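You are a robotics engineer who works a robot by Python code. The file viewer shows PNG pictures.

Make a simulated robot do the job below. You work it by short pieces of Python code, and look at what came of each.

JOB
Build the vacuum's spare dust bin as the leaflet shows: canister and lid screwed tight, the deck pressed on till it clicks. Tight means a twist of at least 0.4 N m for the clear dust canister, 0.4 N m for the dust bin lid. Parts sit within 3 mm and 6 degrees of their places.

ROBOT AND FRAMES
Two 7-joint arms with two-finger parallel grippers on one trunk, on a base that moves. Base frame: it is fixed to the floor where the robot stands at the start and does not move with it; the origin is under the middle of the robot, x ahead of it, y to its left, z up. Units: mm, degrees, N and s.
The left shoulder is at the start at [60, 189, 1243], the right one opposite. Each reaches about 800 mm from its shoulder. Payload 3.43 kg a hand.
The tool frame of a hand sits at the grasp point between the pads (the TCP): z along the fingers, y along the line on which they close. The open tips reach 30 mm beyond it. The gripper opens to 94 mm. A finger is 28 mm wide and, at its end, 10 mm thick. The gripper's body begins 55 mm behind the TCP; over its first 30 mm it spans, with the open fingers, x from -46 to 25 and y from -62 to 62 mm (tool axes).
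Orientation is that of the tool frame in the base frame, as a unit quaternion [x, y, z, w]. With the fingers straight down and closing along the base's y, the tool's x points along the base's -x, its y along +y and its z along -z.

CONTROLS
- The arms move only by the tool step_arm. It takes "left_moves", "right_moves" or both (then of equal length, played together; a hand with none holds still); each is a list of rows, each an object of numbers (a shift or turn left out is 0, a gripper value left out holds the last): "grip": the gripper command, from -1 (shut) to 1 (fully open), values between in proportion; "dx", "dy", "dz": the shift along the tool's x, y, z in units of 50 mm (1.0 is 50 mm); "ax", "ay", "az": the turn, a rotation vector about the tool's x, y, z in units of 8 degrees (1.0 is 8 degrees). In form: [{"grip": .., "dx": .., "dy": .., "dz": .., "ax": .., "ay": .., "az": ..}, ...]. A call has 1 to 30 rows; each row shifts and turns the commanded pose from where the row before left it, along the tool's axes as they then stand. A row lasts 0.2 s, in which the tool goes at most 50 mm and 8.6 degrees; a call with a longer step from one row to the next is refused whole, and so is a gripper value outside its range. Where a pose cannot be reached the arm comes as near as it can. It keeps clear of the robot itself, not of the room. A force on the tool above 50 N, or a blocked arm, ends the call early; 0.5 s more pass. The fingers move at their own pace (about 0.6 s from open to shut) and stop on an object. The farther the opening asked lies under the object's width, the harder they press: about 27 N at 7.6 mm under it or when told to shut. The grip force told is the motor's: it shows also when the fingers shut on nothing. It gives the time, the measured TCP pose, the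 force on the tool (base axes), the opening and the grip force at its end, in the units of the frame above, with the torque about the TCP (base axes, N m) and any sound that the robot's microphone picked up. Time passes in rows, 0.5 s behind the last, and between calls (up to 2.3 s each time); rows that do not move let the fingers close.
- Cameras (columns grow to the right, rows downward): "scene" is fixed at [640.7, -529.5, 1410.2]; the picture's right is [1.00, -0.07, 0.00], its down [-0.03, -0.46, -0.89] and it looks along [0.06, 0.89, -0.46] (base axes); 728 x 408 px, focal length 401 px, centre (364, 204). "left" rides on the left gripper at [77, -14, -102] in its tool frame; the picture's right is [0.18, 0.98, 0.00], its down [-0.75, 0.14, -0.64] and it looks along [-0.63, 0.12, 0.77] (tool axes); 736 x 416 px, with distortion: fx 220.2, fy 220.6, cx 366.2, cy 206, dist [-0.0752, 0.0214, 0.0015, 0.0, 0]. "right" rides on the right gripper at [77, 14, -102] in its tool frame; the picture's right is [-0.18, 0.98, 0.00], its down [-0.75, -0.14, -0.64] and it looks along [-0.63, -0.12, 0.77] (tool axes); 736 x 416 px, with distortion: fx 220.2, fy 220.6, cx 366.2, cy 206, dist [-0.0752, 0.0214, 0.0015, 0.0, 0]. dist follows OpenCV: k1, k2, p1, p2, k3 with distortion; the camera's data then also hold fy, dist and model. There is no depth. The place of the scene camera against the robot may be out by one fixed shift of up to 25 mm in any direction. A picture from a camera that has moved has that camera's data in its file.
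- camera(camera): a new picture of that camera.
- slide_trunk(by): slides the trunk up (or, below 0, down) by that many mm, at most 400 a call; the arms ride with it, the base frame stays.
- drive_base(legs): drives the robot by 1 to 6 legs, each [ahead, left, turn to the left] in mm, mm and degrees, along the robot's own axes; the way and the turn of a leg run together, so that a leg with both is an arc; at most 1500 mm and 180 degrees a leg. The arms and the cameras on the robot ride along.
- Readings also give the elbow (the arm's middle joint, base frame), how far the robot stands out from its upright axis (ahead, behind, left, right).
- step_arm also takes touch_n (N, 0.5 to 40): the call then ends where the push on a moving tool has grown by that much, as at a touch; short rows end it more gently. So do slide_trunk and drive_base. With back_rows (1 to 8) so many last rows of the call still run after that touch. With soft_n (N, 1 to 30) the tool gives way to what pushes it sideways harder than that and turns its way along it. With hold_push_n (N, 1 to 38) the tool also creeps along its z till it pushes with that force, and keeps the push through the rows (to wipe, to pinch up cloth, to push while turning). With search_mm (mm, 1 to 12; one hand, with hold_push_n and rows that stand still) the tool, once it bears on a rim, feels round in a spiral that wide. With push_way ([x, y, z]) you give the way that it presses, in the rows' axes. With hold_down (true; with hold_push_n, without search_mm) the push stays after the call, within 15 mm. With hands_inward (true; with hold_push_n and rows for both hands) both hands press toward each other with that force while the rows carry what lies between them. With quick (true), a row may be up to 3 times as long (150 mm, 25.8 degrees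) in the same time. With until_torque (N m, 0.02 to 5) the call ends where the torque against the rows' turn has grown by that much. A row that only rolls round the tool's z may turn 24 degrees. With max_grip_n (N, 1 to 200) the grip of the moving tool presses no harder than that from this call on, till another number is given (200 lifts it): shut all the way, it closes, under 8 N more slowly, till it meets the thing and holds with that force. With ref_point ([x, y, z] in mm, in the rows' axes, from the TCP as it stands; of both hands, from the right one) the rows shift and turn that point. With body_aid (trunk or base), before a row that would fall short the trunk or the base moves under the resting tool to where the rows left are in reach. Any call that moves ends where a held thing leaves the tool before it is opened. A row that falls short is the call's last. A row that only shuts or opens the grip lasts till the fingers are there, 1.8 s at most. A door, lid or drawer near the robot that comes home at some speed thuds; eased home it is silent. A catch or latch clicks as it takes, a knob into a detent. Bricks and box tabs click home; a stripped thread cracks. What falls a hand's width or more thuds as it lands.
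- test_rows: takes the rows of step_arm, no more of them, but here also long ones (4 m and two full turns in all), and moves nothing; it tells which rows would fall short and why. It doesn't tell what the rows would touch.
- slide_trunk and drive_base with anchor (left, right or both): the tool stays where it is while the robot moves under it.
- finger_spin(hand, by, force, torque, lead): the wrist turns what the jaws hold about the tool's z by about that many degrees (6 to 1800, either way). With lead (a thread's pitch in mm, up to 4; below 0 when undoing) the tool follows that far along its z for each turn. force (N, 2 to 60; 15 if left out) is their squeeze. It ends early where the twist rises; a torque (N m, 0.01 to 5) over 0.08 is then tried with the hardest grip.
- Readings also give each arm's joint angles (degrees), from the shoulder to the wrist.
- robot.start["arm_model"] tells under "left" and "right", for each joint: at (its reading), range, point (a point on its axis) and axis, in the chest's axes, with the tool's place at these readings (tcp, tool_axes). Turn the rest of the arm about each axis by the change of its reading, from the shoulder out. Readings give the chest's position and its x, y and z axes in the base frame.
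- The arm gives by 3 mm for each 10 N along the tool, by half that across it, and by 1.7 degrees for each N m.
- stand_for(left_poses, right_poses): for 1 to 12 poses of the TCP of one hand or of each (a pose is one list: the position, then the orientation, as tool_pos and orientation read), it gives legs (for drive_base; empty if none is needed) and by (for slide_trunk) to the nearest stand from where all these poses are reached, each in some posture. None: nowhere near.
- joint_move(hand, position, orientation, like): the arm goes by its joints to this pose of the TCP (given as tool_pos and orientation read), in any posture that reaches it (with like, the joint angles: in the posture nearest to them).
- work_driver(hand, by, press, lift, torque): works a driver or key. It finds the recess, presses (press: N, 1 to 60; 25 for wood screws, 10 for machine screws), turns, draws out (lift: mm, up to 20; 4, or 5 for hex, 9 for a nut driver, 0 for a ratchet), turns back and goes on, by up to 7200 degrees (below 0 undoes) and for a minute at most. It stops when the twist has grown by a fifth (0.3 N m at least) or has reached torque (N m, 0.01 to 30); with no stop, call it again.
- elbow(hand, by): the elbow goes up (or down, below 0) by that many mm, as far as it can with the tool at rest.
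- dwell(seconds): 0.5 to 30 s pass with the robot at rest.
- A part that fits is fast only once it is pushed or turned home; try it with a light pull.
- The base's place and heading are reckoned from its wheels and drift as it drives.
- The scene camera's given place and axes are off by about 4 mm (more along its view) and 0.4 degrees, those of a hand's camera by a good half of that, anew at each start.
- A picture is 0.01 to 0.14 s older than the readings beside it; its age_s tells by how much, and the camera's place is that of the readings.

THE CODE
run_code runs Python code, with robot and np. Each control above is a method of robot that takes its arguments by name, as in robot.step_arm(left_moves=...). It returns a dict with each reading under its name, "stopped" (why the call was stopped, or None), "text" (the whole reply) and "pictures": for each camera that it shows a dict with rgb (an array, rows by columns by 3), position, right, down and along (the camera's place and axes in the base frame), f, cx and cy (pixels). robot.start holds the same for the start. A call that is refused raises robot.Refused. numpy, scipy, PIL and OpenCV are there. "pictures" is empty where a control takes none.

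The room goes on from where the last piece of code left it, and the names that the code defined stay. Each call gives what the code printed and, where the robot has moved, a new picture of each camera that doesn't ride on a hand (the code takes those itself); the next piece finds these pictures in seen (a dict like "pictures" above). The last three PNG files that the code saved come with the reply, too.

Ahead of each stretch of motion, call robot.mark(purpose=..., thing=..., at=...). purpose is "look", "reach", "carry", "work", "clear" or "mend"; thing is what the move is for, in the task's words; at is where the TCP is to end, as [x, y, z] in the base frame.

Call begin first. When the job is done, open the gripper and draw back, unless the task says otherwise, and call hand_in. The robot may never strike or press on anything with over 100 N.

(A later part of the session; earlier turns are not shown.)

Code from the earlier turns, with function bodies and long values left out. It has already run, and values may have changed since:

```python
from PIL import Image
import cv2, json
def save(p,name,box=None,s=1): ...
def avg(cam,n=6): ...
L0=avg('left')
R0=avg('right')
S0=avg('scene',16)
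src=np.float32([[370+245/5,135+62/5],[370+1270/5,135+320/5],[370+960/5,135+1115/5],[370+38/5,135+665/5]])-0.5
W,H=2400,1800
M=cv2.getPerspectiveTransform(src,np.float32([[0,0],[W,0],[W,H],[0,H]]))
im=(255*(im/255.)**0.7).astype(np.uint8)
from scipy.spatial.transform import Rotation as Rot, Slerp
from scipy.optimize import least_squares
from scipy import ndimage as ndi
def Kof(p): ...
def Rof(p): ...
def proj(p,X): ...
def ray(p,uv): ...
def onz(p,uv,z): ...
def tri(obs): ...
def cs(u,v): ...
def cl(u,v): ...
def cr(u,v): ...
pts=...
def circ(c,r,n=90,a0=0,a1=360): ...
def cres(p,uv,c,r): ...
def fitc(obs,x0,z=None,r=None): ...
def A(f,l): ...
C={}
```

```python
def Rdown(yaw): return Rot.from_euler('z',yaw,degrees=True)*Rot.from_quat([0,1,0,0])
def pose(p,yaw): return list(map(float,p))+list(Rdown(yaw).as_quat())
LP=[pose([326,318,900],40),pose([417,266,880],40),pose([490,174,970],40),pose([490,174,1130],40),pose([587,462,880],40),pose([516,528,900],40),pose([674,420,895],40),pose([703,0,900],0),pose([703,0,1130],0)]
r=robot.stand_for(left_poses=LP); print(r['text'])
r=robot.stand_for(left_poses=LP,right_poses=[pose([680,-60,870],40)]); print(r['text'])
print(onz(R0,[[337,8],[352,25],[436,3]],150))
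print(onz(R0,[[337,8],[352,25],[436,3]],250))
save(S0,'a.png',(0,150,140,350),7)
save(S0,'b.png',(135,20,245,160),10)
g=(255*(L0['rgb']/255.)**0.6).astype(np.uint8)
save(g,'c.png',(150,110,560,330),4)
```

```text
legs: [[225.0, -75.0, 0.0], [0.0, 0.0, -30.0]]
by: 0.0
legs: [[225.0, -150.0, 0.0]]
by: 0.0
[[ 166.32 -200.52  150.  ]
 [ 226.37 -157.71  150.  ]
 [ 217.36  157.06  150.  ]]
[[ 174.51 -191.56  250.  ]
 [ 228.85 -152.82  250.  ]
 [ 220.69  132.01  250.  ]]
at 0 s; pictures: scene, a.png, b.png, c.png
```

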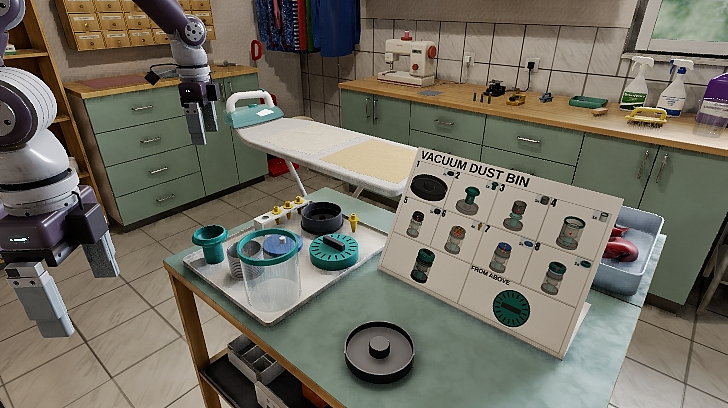

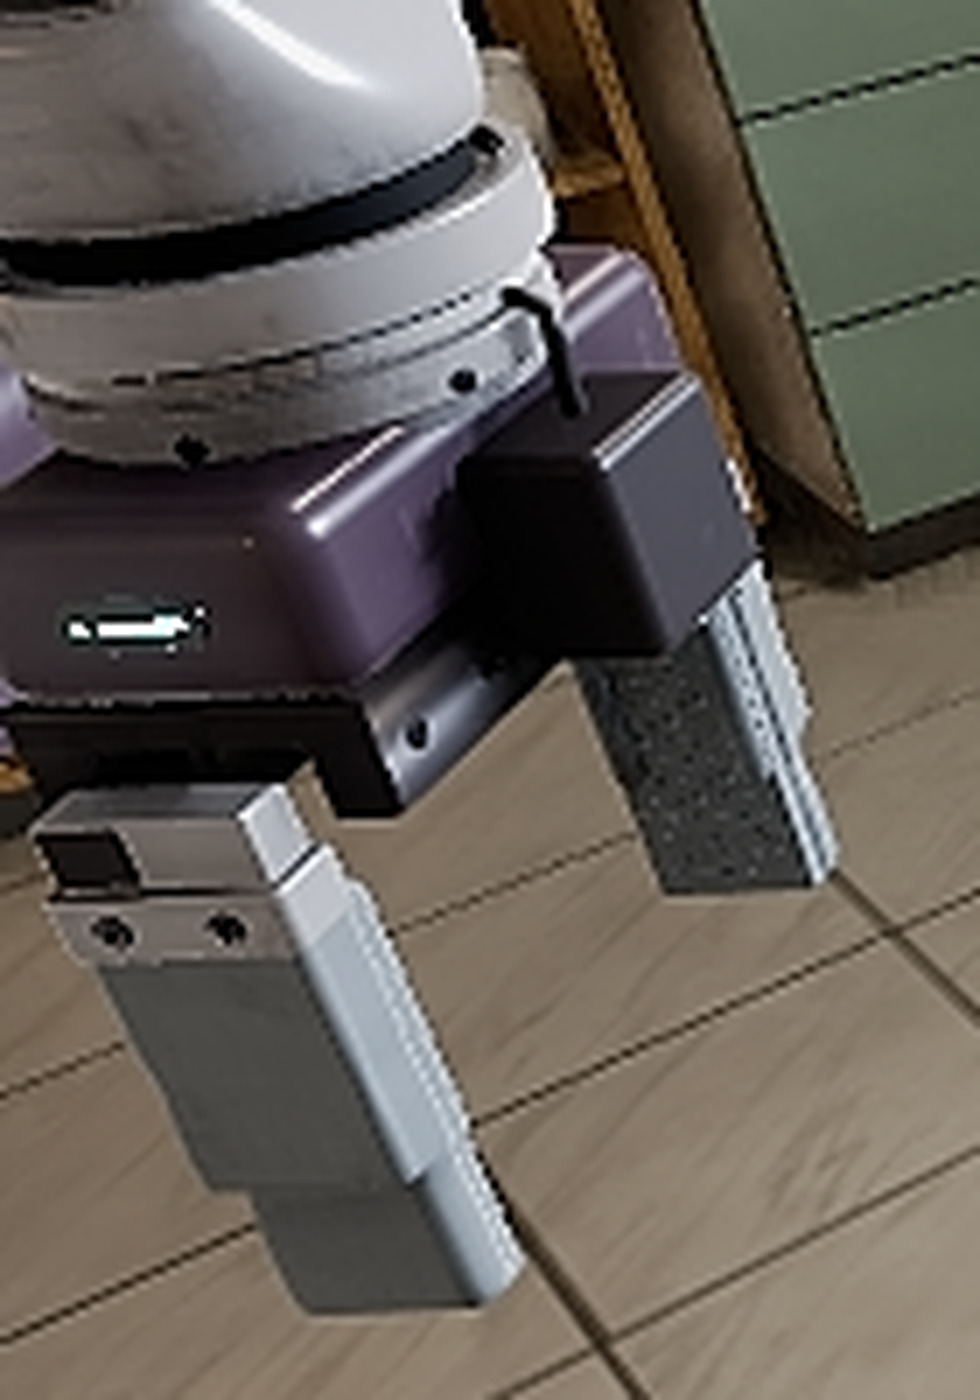

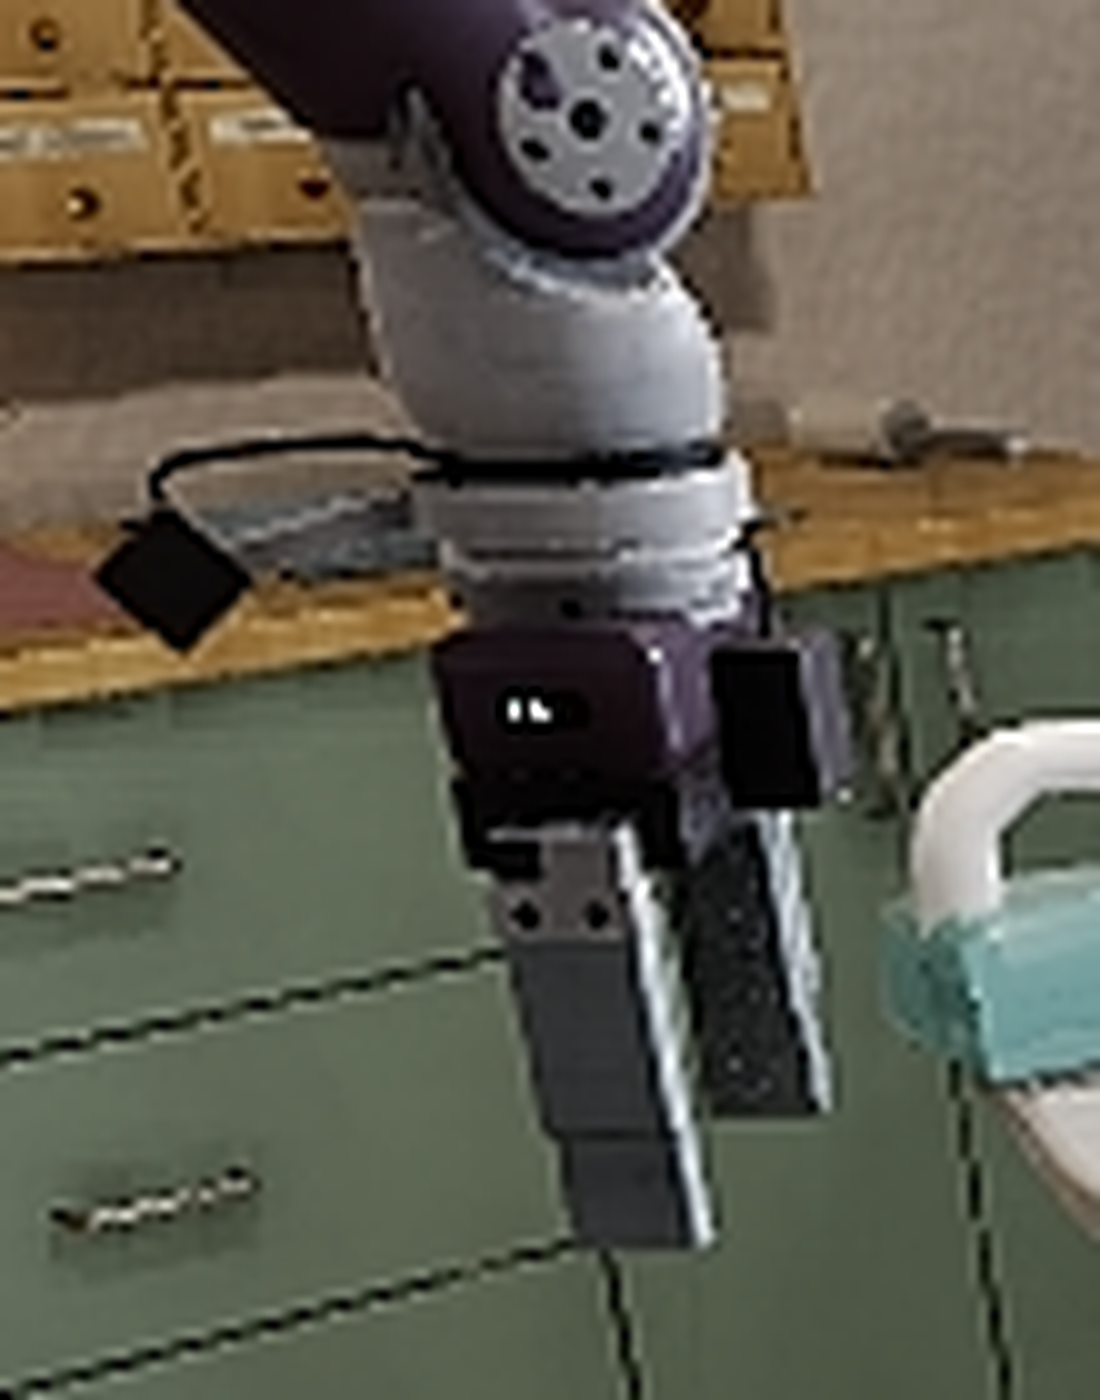

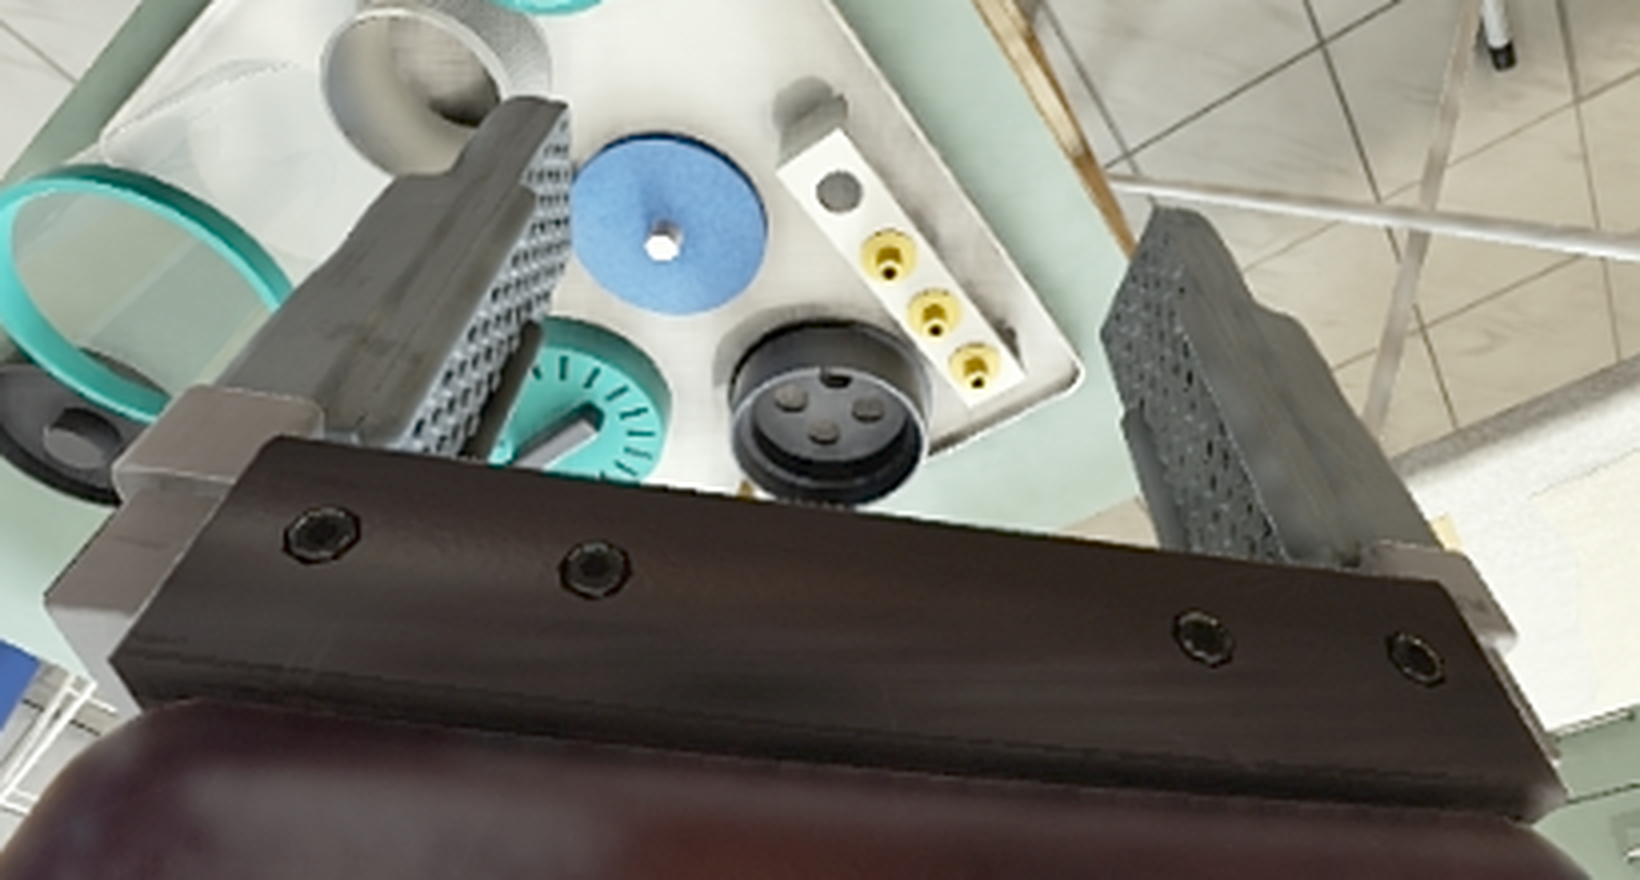

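```python
ST=dict(robot.start)
def upd(r,show=True):
    ST.update({k:v for k,v in r.items() if k!='pictures'})
    if show: print(r['text'])
    return r
robot.mark(purpose='reach',thing='dust bin parts on the tray',at=[548,288,1126])
r=upd(robot.drive_base(legs=[[225,-145,0]]))
L1=avg('left',4);R1=avg('right',4);S1=avg('scene',4)
save(L1,'a.png',None,2);save(R1,'b.png',None,2)
print(robot.camera(camera='left')['text'])
```

```text
time: 2.4
left_tool_pos: [548.8, 290.4, 1125.5]
left_orientation: [0.0, 1.0, 0.0, -0.002]
left_contact_force: [-0.3, 0.0, -0.5]
left_moment: [0.0, 0.0, 0.01]
left_finger_gap: 94.2
left_grasp_force: 0.1
left_joint angles: [42.9, 16.1, 14.6, 108.6, -0.1, 40.8, -42.9]
left_elbow: [399.4, 153.4, 1511.5]
right_tool_pos: [557.0, -262.5, 1097.7]
right_orientation: [-0.001, 1.0, -0.002, -0.002]
right_contact_force: [-0.8, 1.0, -0.3]
right_moment: [0.03, -0.02, 0.01]
right_finger_gap: 93.8
right_grasp_force: 0.1
right_joint angles: [-14.3, 9.5, 15.2, 128.5, -0.1, 26.8, 14.4]
right_elbow: [406.2, -299.4, 1527.5]
trunk travel left (down, up): [-815.0, 175.0]
robot x, y, heading: [225.8, -138.5, 0.1]
stands out: [380.0, 246.0, 495.0, 268.0]
chest position: [228.0, -142.6, 1242.7]
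chest axes: [[1.0, 0.001, -0.0019], [-0.001, 1.0, -0.0003], [0.0019, 0.0003, 1.0]]
taken
at 2 s; pictures: scene, a.png, b.png
```

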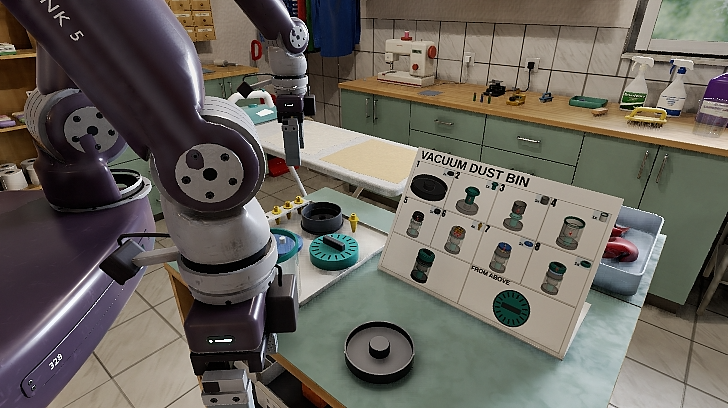

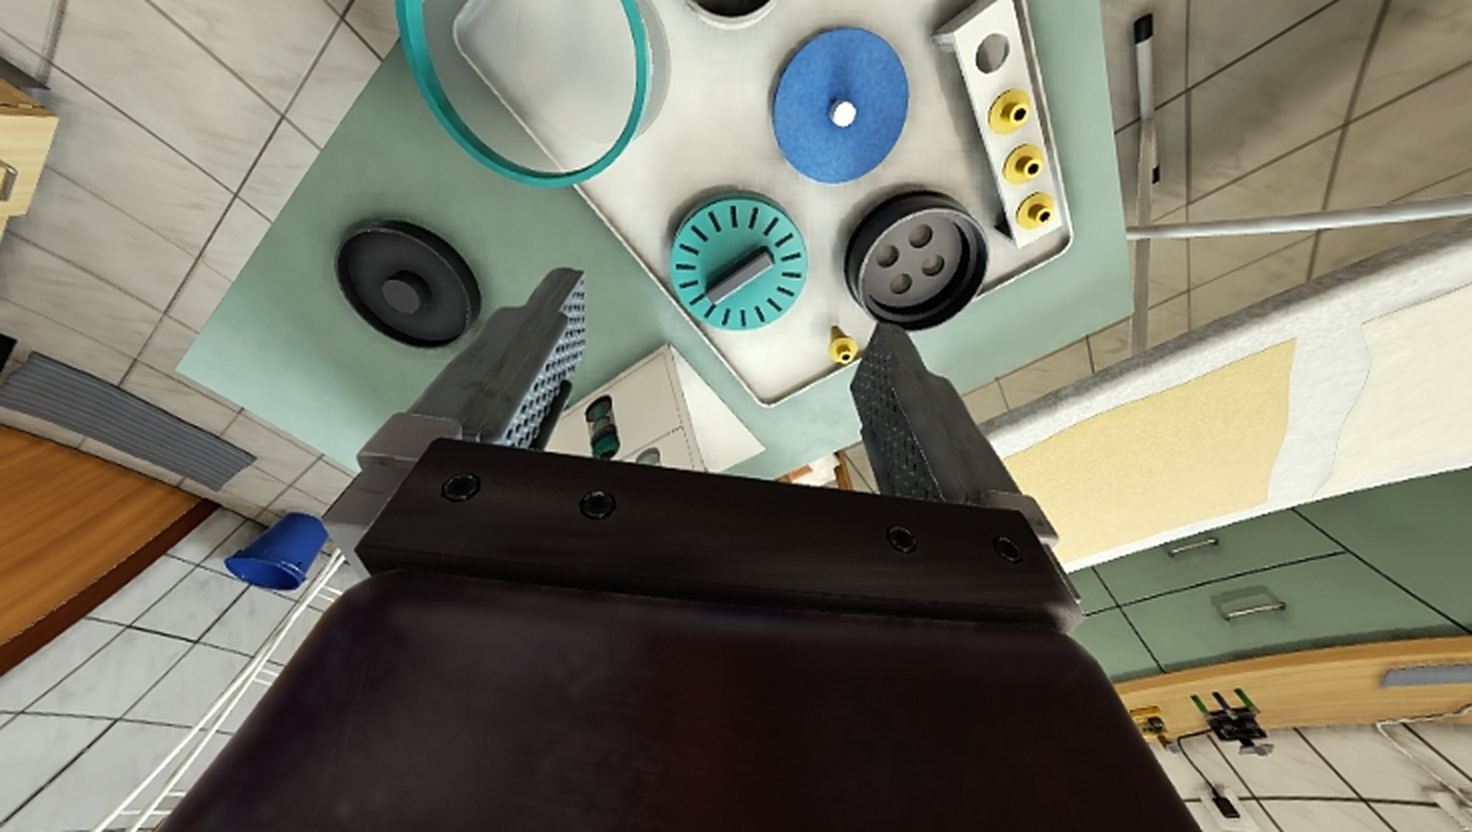

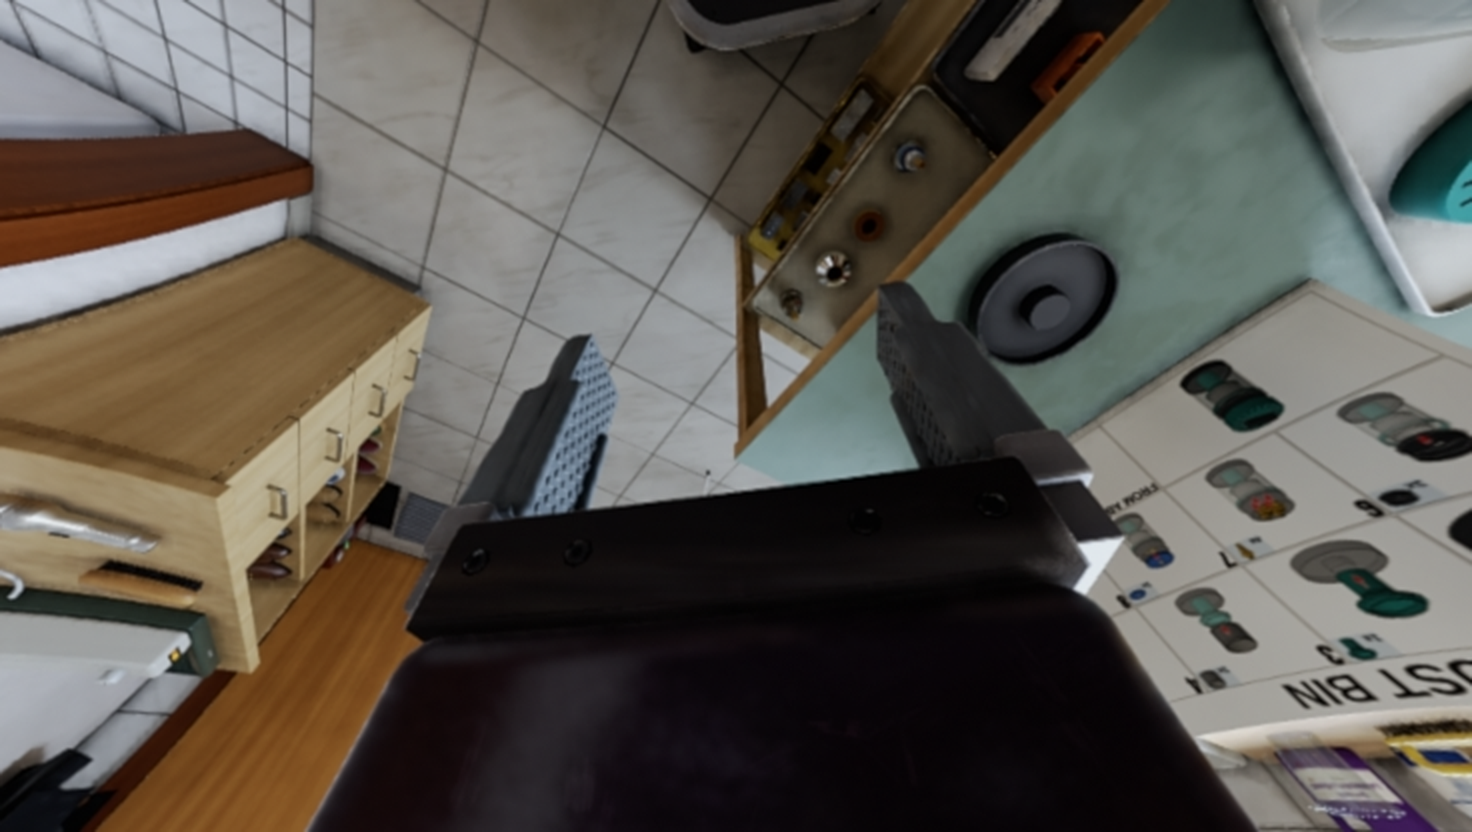

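```python
from scipy.interpolate import splprep, splev, PchipInterpolator
def cur(h='left'): return np.array(ST[h+'_tool_pos'],float),Rot.from_quat(ST[h+'_orientation'])
def G(gap): return float(np.clip(gap/47-1,-1,1))
def rows_from(poses,p0,R0,grips=None):
    rows=[]
    for i,(p,R) in enumerate(poses):
        d=R0.inv().apply(p-p0)/50; a=np.degrees((R0.inv()*R).as_rotvec())/8
        row=dict(dx=d[0],dy=d[1],dz=d[2],ax=a[0],ay=a[1],az=a[2]); row={k:float(v) for k,v in row.items()}
        if grips is not None and grips[i] is not None: row['grip']=grips[i]
        rows.append(row); p0,R0=p,R
    return rows
def smooth(wps,blend):
    pts=[wps[0]]
    for i in range(1,len(wps)-1):
        a,b,c=wps[i-1],wps[i],wps[i+1]
        la,lc=np.linalg.norm(a-b),np.linalg.norm(c-b)
        if la<1e-6 or lc<1e-6: pts.append(b); continue
        pa=b+(a-b)/la*min(blend,la*.5); pc=b+(c-b)/lc*min(blend,lc*.5)
        for t in np.linspace(0,1,12): pts.append((1-t)**2*pa+2*t*(1-t)*b+t*t*pc)
    pts.append(wps[-1]); return np.array(pts)
def plan(wps,R=None,gap=None,h='left',step=42,blend=50,start=None,rs=(0,1),gs=0,nmin=1):
    p0,R0=cur(h) if start is None else start
    if R is None: R=R0
    elif not isinstance(R,Rot): R=Rdown(R)
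    P=smooth([p0]+[np.array(w,float) for w in wps],blend)
    s=np.r_[0,np.cumsum(np.linalg.norm(np.diff(P,axis=0),axis=1))]; Ltot=s[-1]
    rv=(R0.inv()*R).as_rotvec()
    for n in range(nmin,200):
        k=np.arange(n); v=np.minimum(1,np.minimum(k+1,n-k)/3.); u=np.cumsum(v)/v.sum()
        w=np.clip((u-rs[0])/(rs[1]-rs[0]),0,1)
        if np.diff(np.r_[0,u]).max()*Ltot<=step and np.diff(np.r_[0,w]).max()*np.degrees(np.linalg.norm(rv))<=8.2: break
    poses=[(np.array([np.interp(x*Ltot,s,P[:,j]) for j in range(3)]),R0*Rot.from_rotvec(rv*y)) for x,y in zip(u,w)]
    grips=[(G(gap) if gap is not None and x>=gs else None) for x in u]
    return rows_from(poses,p0,R0,grips)
def brief(r,h='left'):
    p,R=cur(h); e=(R*Rot.from_quat([0,1,0,0]).inv()).as_euler('zyx',degrees=True)
    z=R.apply([0,0,1])
    print('t',ST['time'],'pos',p,'yaw %.2f lean(xy) %.2f %.2f'%(e[0],np.degrees(z[0]),np.degrees(z[1])),'F',ST[h+'_contact_force'],'M',ST[h+'_moment'],'gap',ST[h+'_finger_gap'],'gf',ST[h+'_grasp_force'],'q',ST[h+'_joint angles'],'chest',ST['chest position'],'STOP',r['stopped'])
    known=('time','left_','right_','trunk travel','robot x','stands out','chest')
    for l in r['text'].split('\n'):
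        if not l.startswith(known) or 'mean' in l: print('   >>',l)
def step(rows,h='left',**kw):
    r=upd(robot.step_arm(**{h+'_moves':rows},**kw),False); brief(r,h); return r
def go(wps,R=None,gap=None,h='left',test=True,pk={},**kw):
    rows=plan(wps,R,gap,h,**pk)
    return step(rows,h,**kw)
def tst(rows,h='left'): print(len(rows),robot.test_rows(**{h+'_moves':rows})['text'])
PICS={'L0':L0,'R0':R0,'L1':L1,'R1':R1,'S0':S0,'S1':S1}
L1['tp'],L1['tR']=cur()
def snap(name,cam='left',n=4):
    p=avg(cam,n); p['tp'],p['tR']=cur('right' if cam=='right' else 'left'); p['gap']=ST['left_finger_gap']; PICS[name]=p; return p
rows=plan([[340,316,1040],[326,318,975]],0)
tst(rows)
robot.mark(purpose='reach',thing='teal funnel core',at=[326,318,905])
r=step(rows); print(r['pictures'].keys(), r['left_orientation'])
L2=snap('L2'); save(L2,'a.png',None,2)
```

```text
9 every row is in reach
t 5.1 pos [325.1 316.8 974.7] yaw 0.00 lean(xy) -0.11 0.00 F [-0.3, -0.9, -0.4] M [0.02, 0.03, 0.01] gap 94.2 gf 0.0 q [81.6, 23.1, 33.8, 118.1, -0.6, 5.0, -81.1] chest [227.0, -141.3, 1242.1] STOP None
   >> left joints allow a turn about the tool's z of: [90.0, -360.0]
dict_keys([]) [0.0, 1.0, 0.0, -0.001]
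at 5 s; pictures: scene, a.png
```

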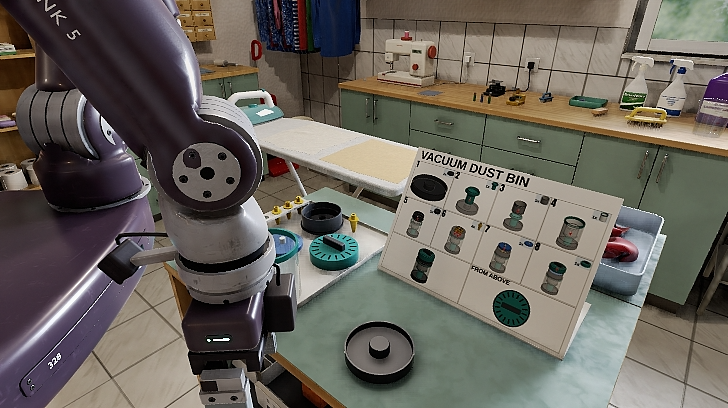

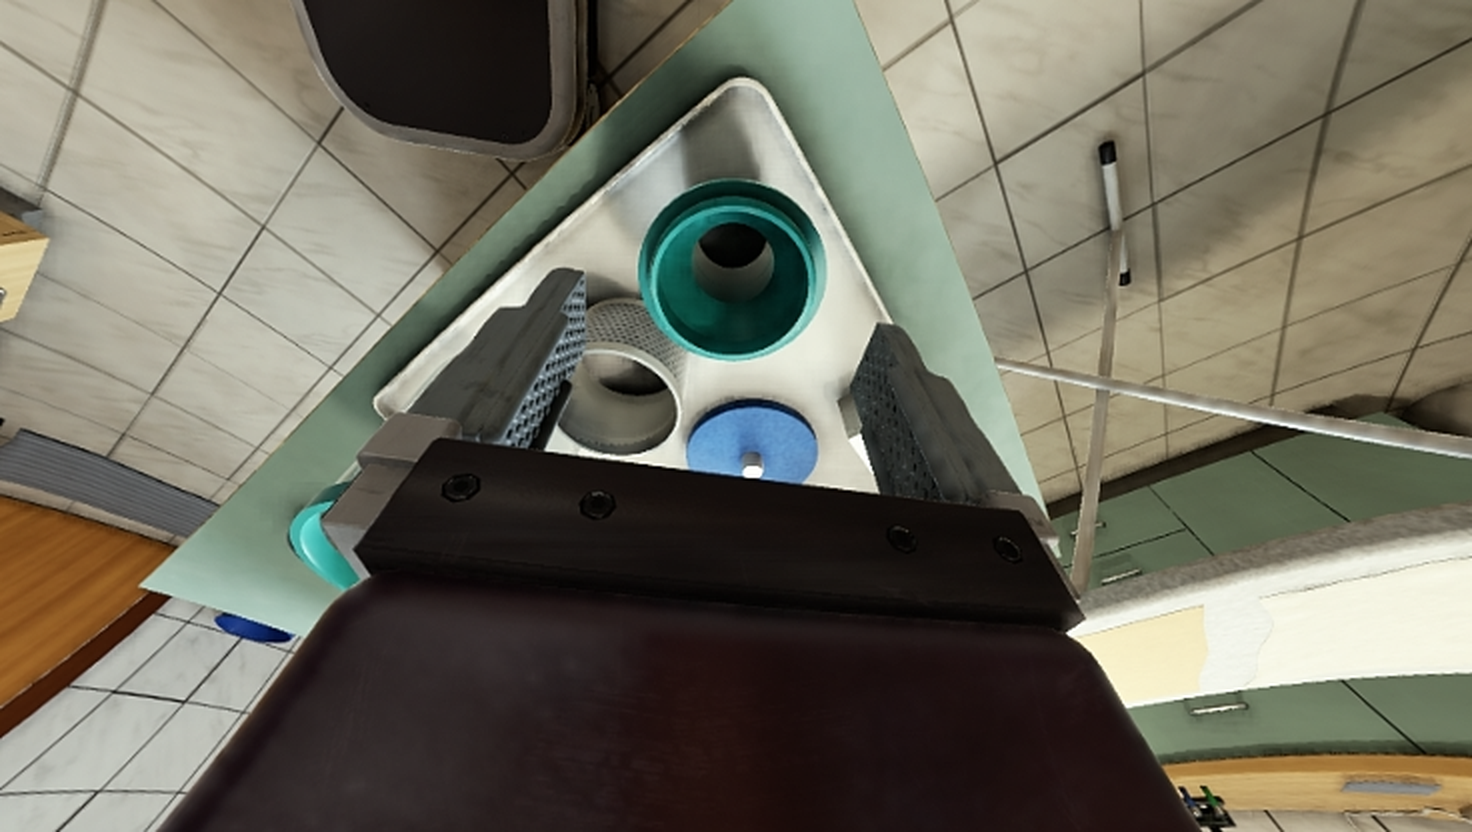

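```python
def view(p,name,box=None,s=5,curves=[],gam=1.0,pts=[]):
    if box is None: box=(0,0,p['rgb'].shape[1],p['rgb'].shape[0])
    box=tuple(int(b) for b in box)
    g=(255*(p['rgb']/255.)**gam).astype(np.uint8)
    im=Image.fromarray(g).crop(box); im=np.array(im.resize((int(im.width*s),int(im.height*s)),Image.BICUBIC))
    cols=[(255,0,0),(255,255,0),(255,0,255),(0,255,0),(0,128,255),(255,128,0)]
    for i,cv in enumerate(curves):
        uv=(proj(p,cv)+.5-box[:2])*s
        for q in uv: cv2.circle(im,(int(q[0]),int(q[1])),2,cols[i%6],-1)
    for i,u in enumerate(pts):
        for q in (np.array(u)+.5-box[:2])*s: cv2.circle(im,(int(q[0]),int(q[1])),1,(255,255,255),-1)
    if name: Image.fromarray(im).save(name)
    return im
def line(a,b,n=12): return np.linspace(np.array(a,float),np.array(b,float),n)
def fingers(p,gap=None):
    gap=p['gap'] if gap is None else gap; out=[]
    for s in (-1,1):
        y=s*gap/2
        out+=[line([14,y,30],[-14,y,30],8),line([14,y,30],[14,y,-30]),line([14,y+10*s,30],[14,y+10*s,8],6),line([-14,y,30],[-14,y,-30]),line([14,y+15*s,8],[14,y+15*s,-30],8)]
    return p['tR'].apply(np.vstack(out))+p['tp']
view(L2,'a.png',(220,75,500,250),6,[fingers(L2),circ([326.5,317.7,904],34.4,40)],0.7)
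view(S0,'b.png',(185,215,265,290),16,[],0.7)
view(L1,'c.png',(320,0,550,200),7,[],0.7)
```

```text
at 5 s; pictures: a.png, b.png, c.png
```

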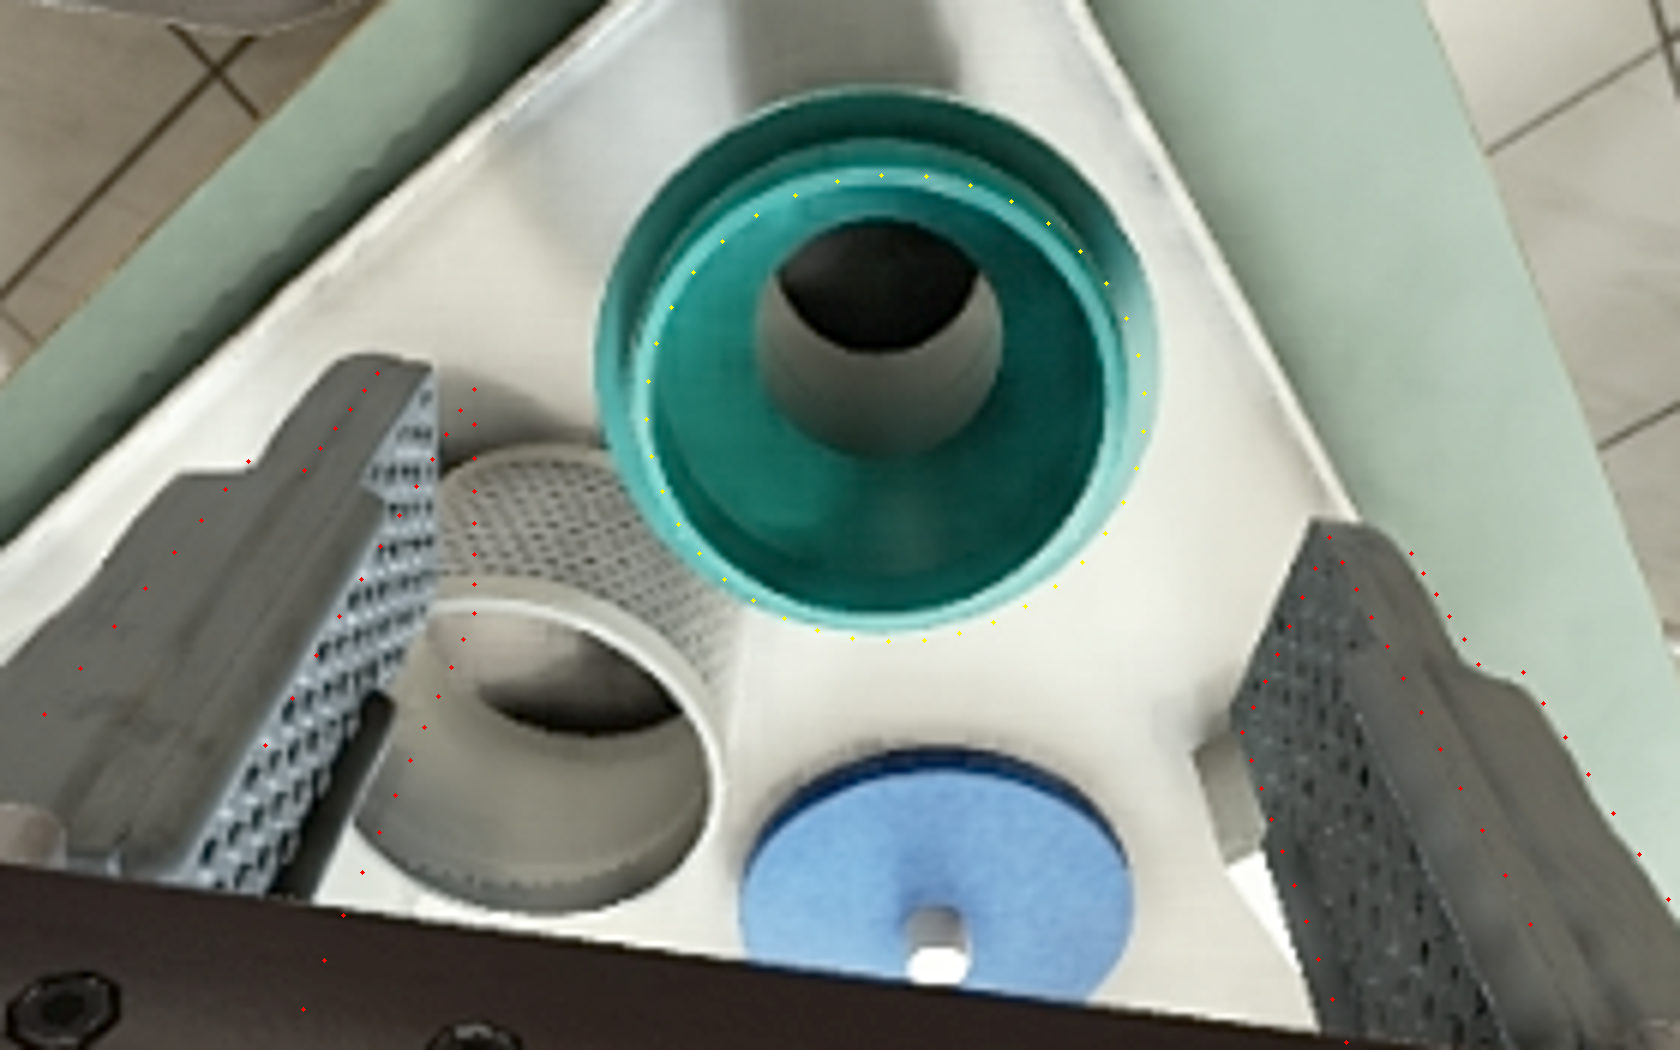

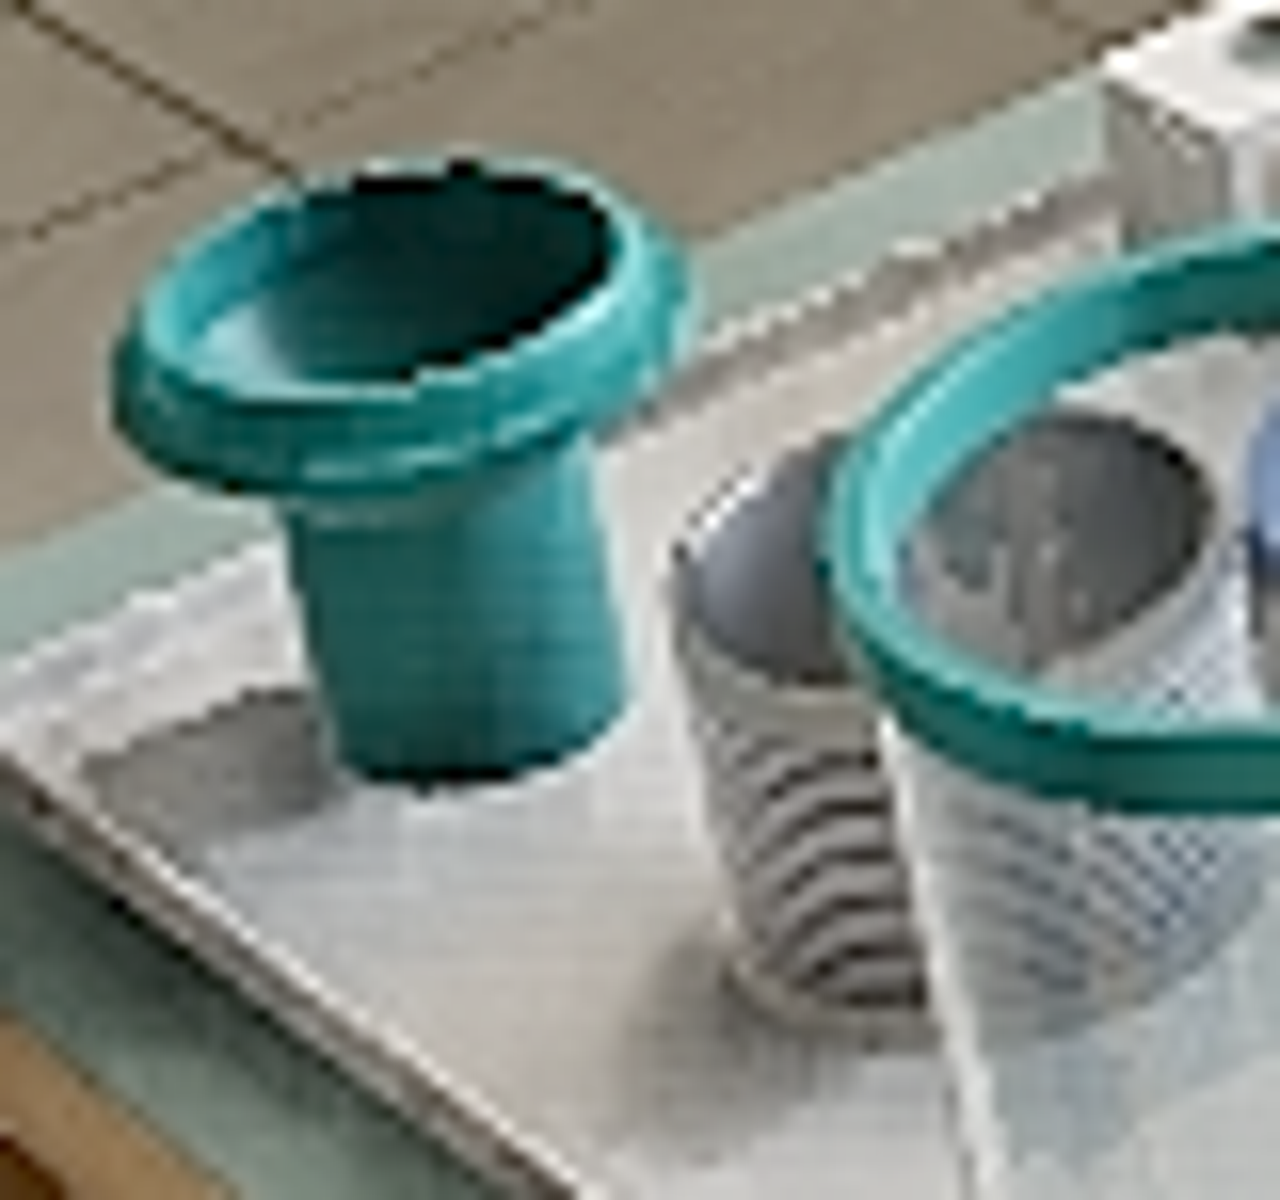

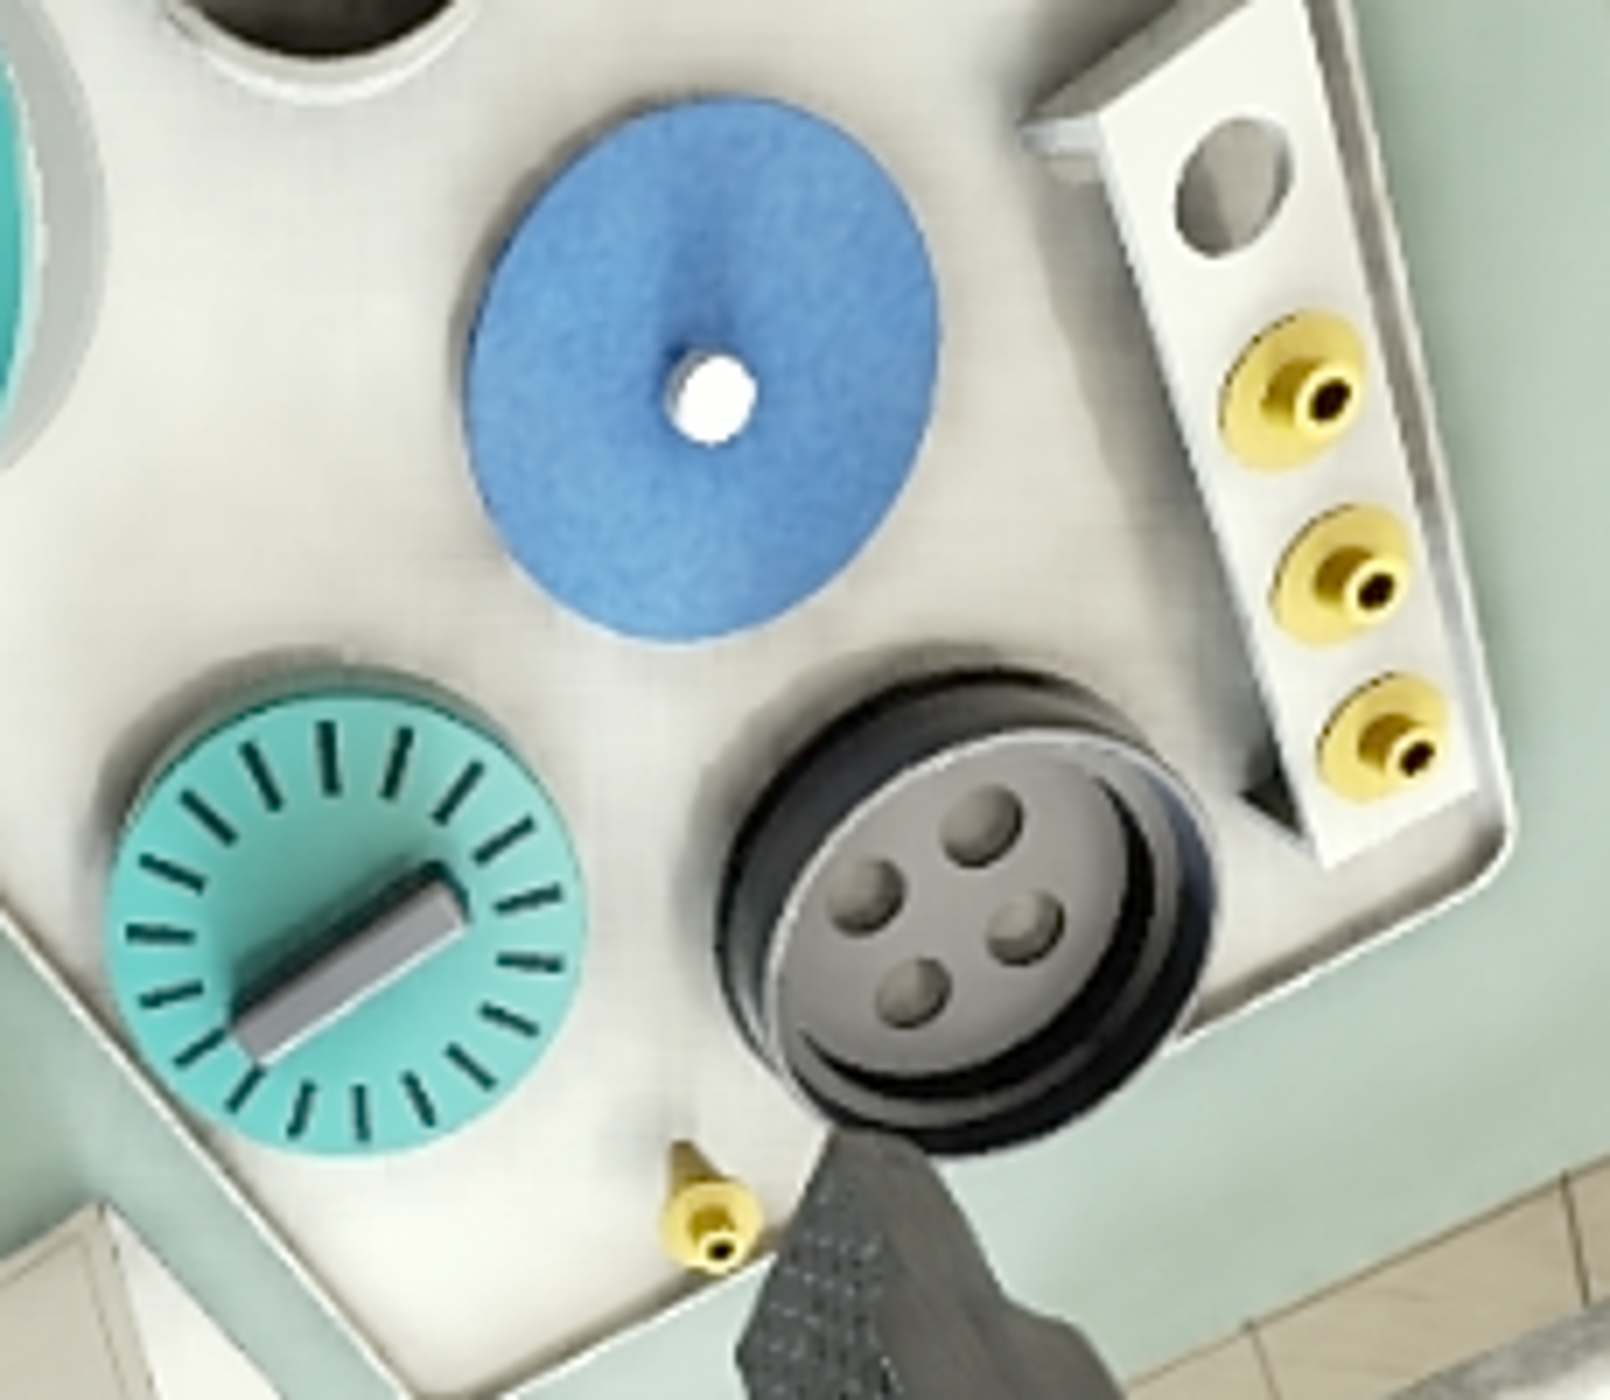

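```python
def V(box,s): return lambda u,v: np.array([box[0]+u/s-.5,box[1]+v/s-.5])
def edges(p,c,r,arcs=((0,360),),w=2.0,da=5,thr=6,pol=0,Rm=None):
    img=p['rgb'].astype(float); out=[]
    Rm=np.eye(3) if Rm is None else Rm
    for a0,a1 in arcs:
        for a in np.radians(np.arange(a0,a1,da)):
            X=lambda a:np.array(c[:3])+Rm@np.array([r*np.cos(a),r*np.sin(a),0])
            q=proj(p,X(a))[0]; t=proj(p,X(a+.01))[0]-q; t/=np.linalg.norm(t); n=np.array([t[1],-t[0]])
            if n@(q-proj(p,np.array(c[:3]))[0])<0: n=-n
            if not(4<q[0]<img.shape[1]-5 and 4<q[1]<img.shape[0]-5): continue
            s=np.arange(-w-1.5,w+1.51,.1)
            pr=np.mean([[ndi.map_coordinates(img[...,k],[(q[1]+s*n[1]+o*t[1]),(q[0]+s*n[0]+o*t[0])],order=1,mode='nearest') for k in range(3)] for o in(-.7,0,.7)],0)
            g=ndi.gaussian_filter1d(pr,5,axis=1,order=1)*10
            m=np.linalg.norm(g,axis=0) if pol==0 else pol*g.sum(0)/1.7
            m[np.abs(s)>w]=0; i=m.argmax()
            if m[i]>thr and abs(s[i])<w-.15: out.append(q+s[i]*n)
    return np.array(out).reshape(-1,2)
def snapc(p,uv,z,arcs=((0,360),),**kw):
    P=onz(p,np.array(uv),z)[:,:2]; s=np.linalg.lstsq(np.c_[2*P,np.ones(len(P))],(P*P).sum(1),rcond=None)[0]
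    c=np.array([s[0],s[1],z]); r=np.sqrt(s[2]+s[0]**2+s[1]**2)
    for it in range(2):
        e=edges(p,c,r,arcs,**kw); x,rms=fitc([(p,e)],np.r_[c,r],z=z); c,r=x[:3],x[3]
    print('snapc',x,'rms %.2f'%rms,len(e)); return e
va=V((220,75),6); vc=V((320,0),7)
OC=[];OP=[]   # circle observations (ring,picture,points); point observations
def addc(n,pn,e): OC.append((n,pn,np.array(e)))
addc('filt','L1',snapc(L1,A(vc,[(468,400),(560,180),(730,95),(900,190),(938,350),(850,555),(670,645),(520,570)]),836))
addc('filt','L2',snapc(L2,A(va,[(742,900),(800,812),(940,770),(1070,810),(1132,910),(1100,985)]),836,((70,290),)))
addc('filt','L0',snapc(L0,A(cl,[(880,710),(960,672),(1060,705),(1108,790),(1075,865),(1000,895),(900,860)]),836,((-50,220),)))
addc('lid','L1',snapc(L1,A(vc,[(106,930),(180,755),(350,692),(520,760),(588,920),(520,1085),(350,1160),(180,1090)]),855))
addc('lid','S0',snapc(S0,A(cs,[(836,385),(880,318),(980,292),(1080,310),(1130,365),(1085,430),(980,458),(880,440)]),855))
addc('funi','L2',snapc(L2,A(va,[(654,400),(720,245),(880,186),(1040,245),(1106,400),(1040,550),(880,612),(720,550)]),904,pol=1))
addc('funi','L0',snapc(L0,A(cl,[(682,340),(708,270),(778,238),(855,270),(905,335),(920,410),(888,472),(825,494),(755,470),(700,405)]),904,pol=1))
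addc('funi','S0',snapc(S0,A(V((185,215),16),[(165,320),(260,215),(450,168),(590,200),(620,250),(540,335),(380,385),(220,370)]),904,((-110,130),),pol=1,w=1.2))
addc('meshi','L2',snapc(L2,A(va,[(440,612),(540,617),(660,685),(710,790),(660,880),(550,912),(420,880)]),885,((60,215),),pol=1))
addc('meshi','R0',snapc(R0,A(cr,[(672,675),(712,595),(808,510),(920,463),(998,498),(950,592),(845,672),(732,712)]),885,pol=1))
addc('meshi','L0',snapc(L0,A(cl,[(562,590),(588,540),(640,520),(715,542),(773,608),(590,668),(635,702)]),885,((100,300),),pol=1,w=1.5))
v2=V((0,0),2)
for k,o in pts.items():
    if k in('traycorner','spigot','cone4tip'): continue
    for p,uv in o: OP.append((k,{id(S0):'S0',id(L0):'L0',id(R0):'R0'}[id(p)],uv))
OP+=[('knob','L1',vc(716,398)),('knob','L2',va(938,967)),('cone1','L1',vc(1328,397)),('cone2','L1',vc(1375,590)),('cone3','L1',vc(1414,757)),('cone4','L1',vc(720,1250)),('rack2','L1',vc(1098,114))]
view(L1,'a.png',(160,100,250,180),12,[],0.5)
view(R1,'b.png',(475,105,565,190),12,[],0.5)
view(R1,'c.png',(260,125,480,225),7,[],0.6)
```

```text
snapc [488.3  361.88 836.    50.82] rms 0.38 72
snapc [487.86 360.67 836.    50.86] rms 0.41 42
snapc [486.89 362.43 836.    52.16] rms 0.70 52
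snapc [619.34 308.54 855.    59.67] rms 0.42 60
snapc [620.71 313.27 855.    60.92] rms 0.53 68
snapc [325.17 314.94 904.    31.42] rms 0.10 72
snapc [326.7  317.87 904.    31.65] rms 0.11 72
snapc [324.22 323.2  904.    30.62] rms 0.21 48
snapc [415.09 262.97 885.    36.58] rms 0.07 29
snapc [419.47 264.19 885.    35.9 ] rms 0.16 72
snapc [416.81 264.47 885.    37.11] rms 0.21 33
at 5 s; pictures: a.png, b.png, c.png
```

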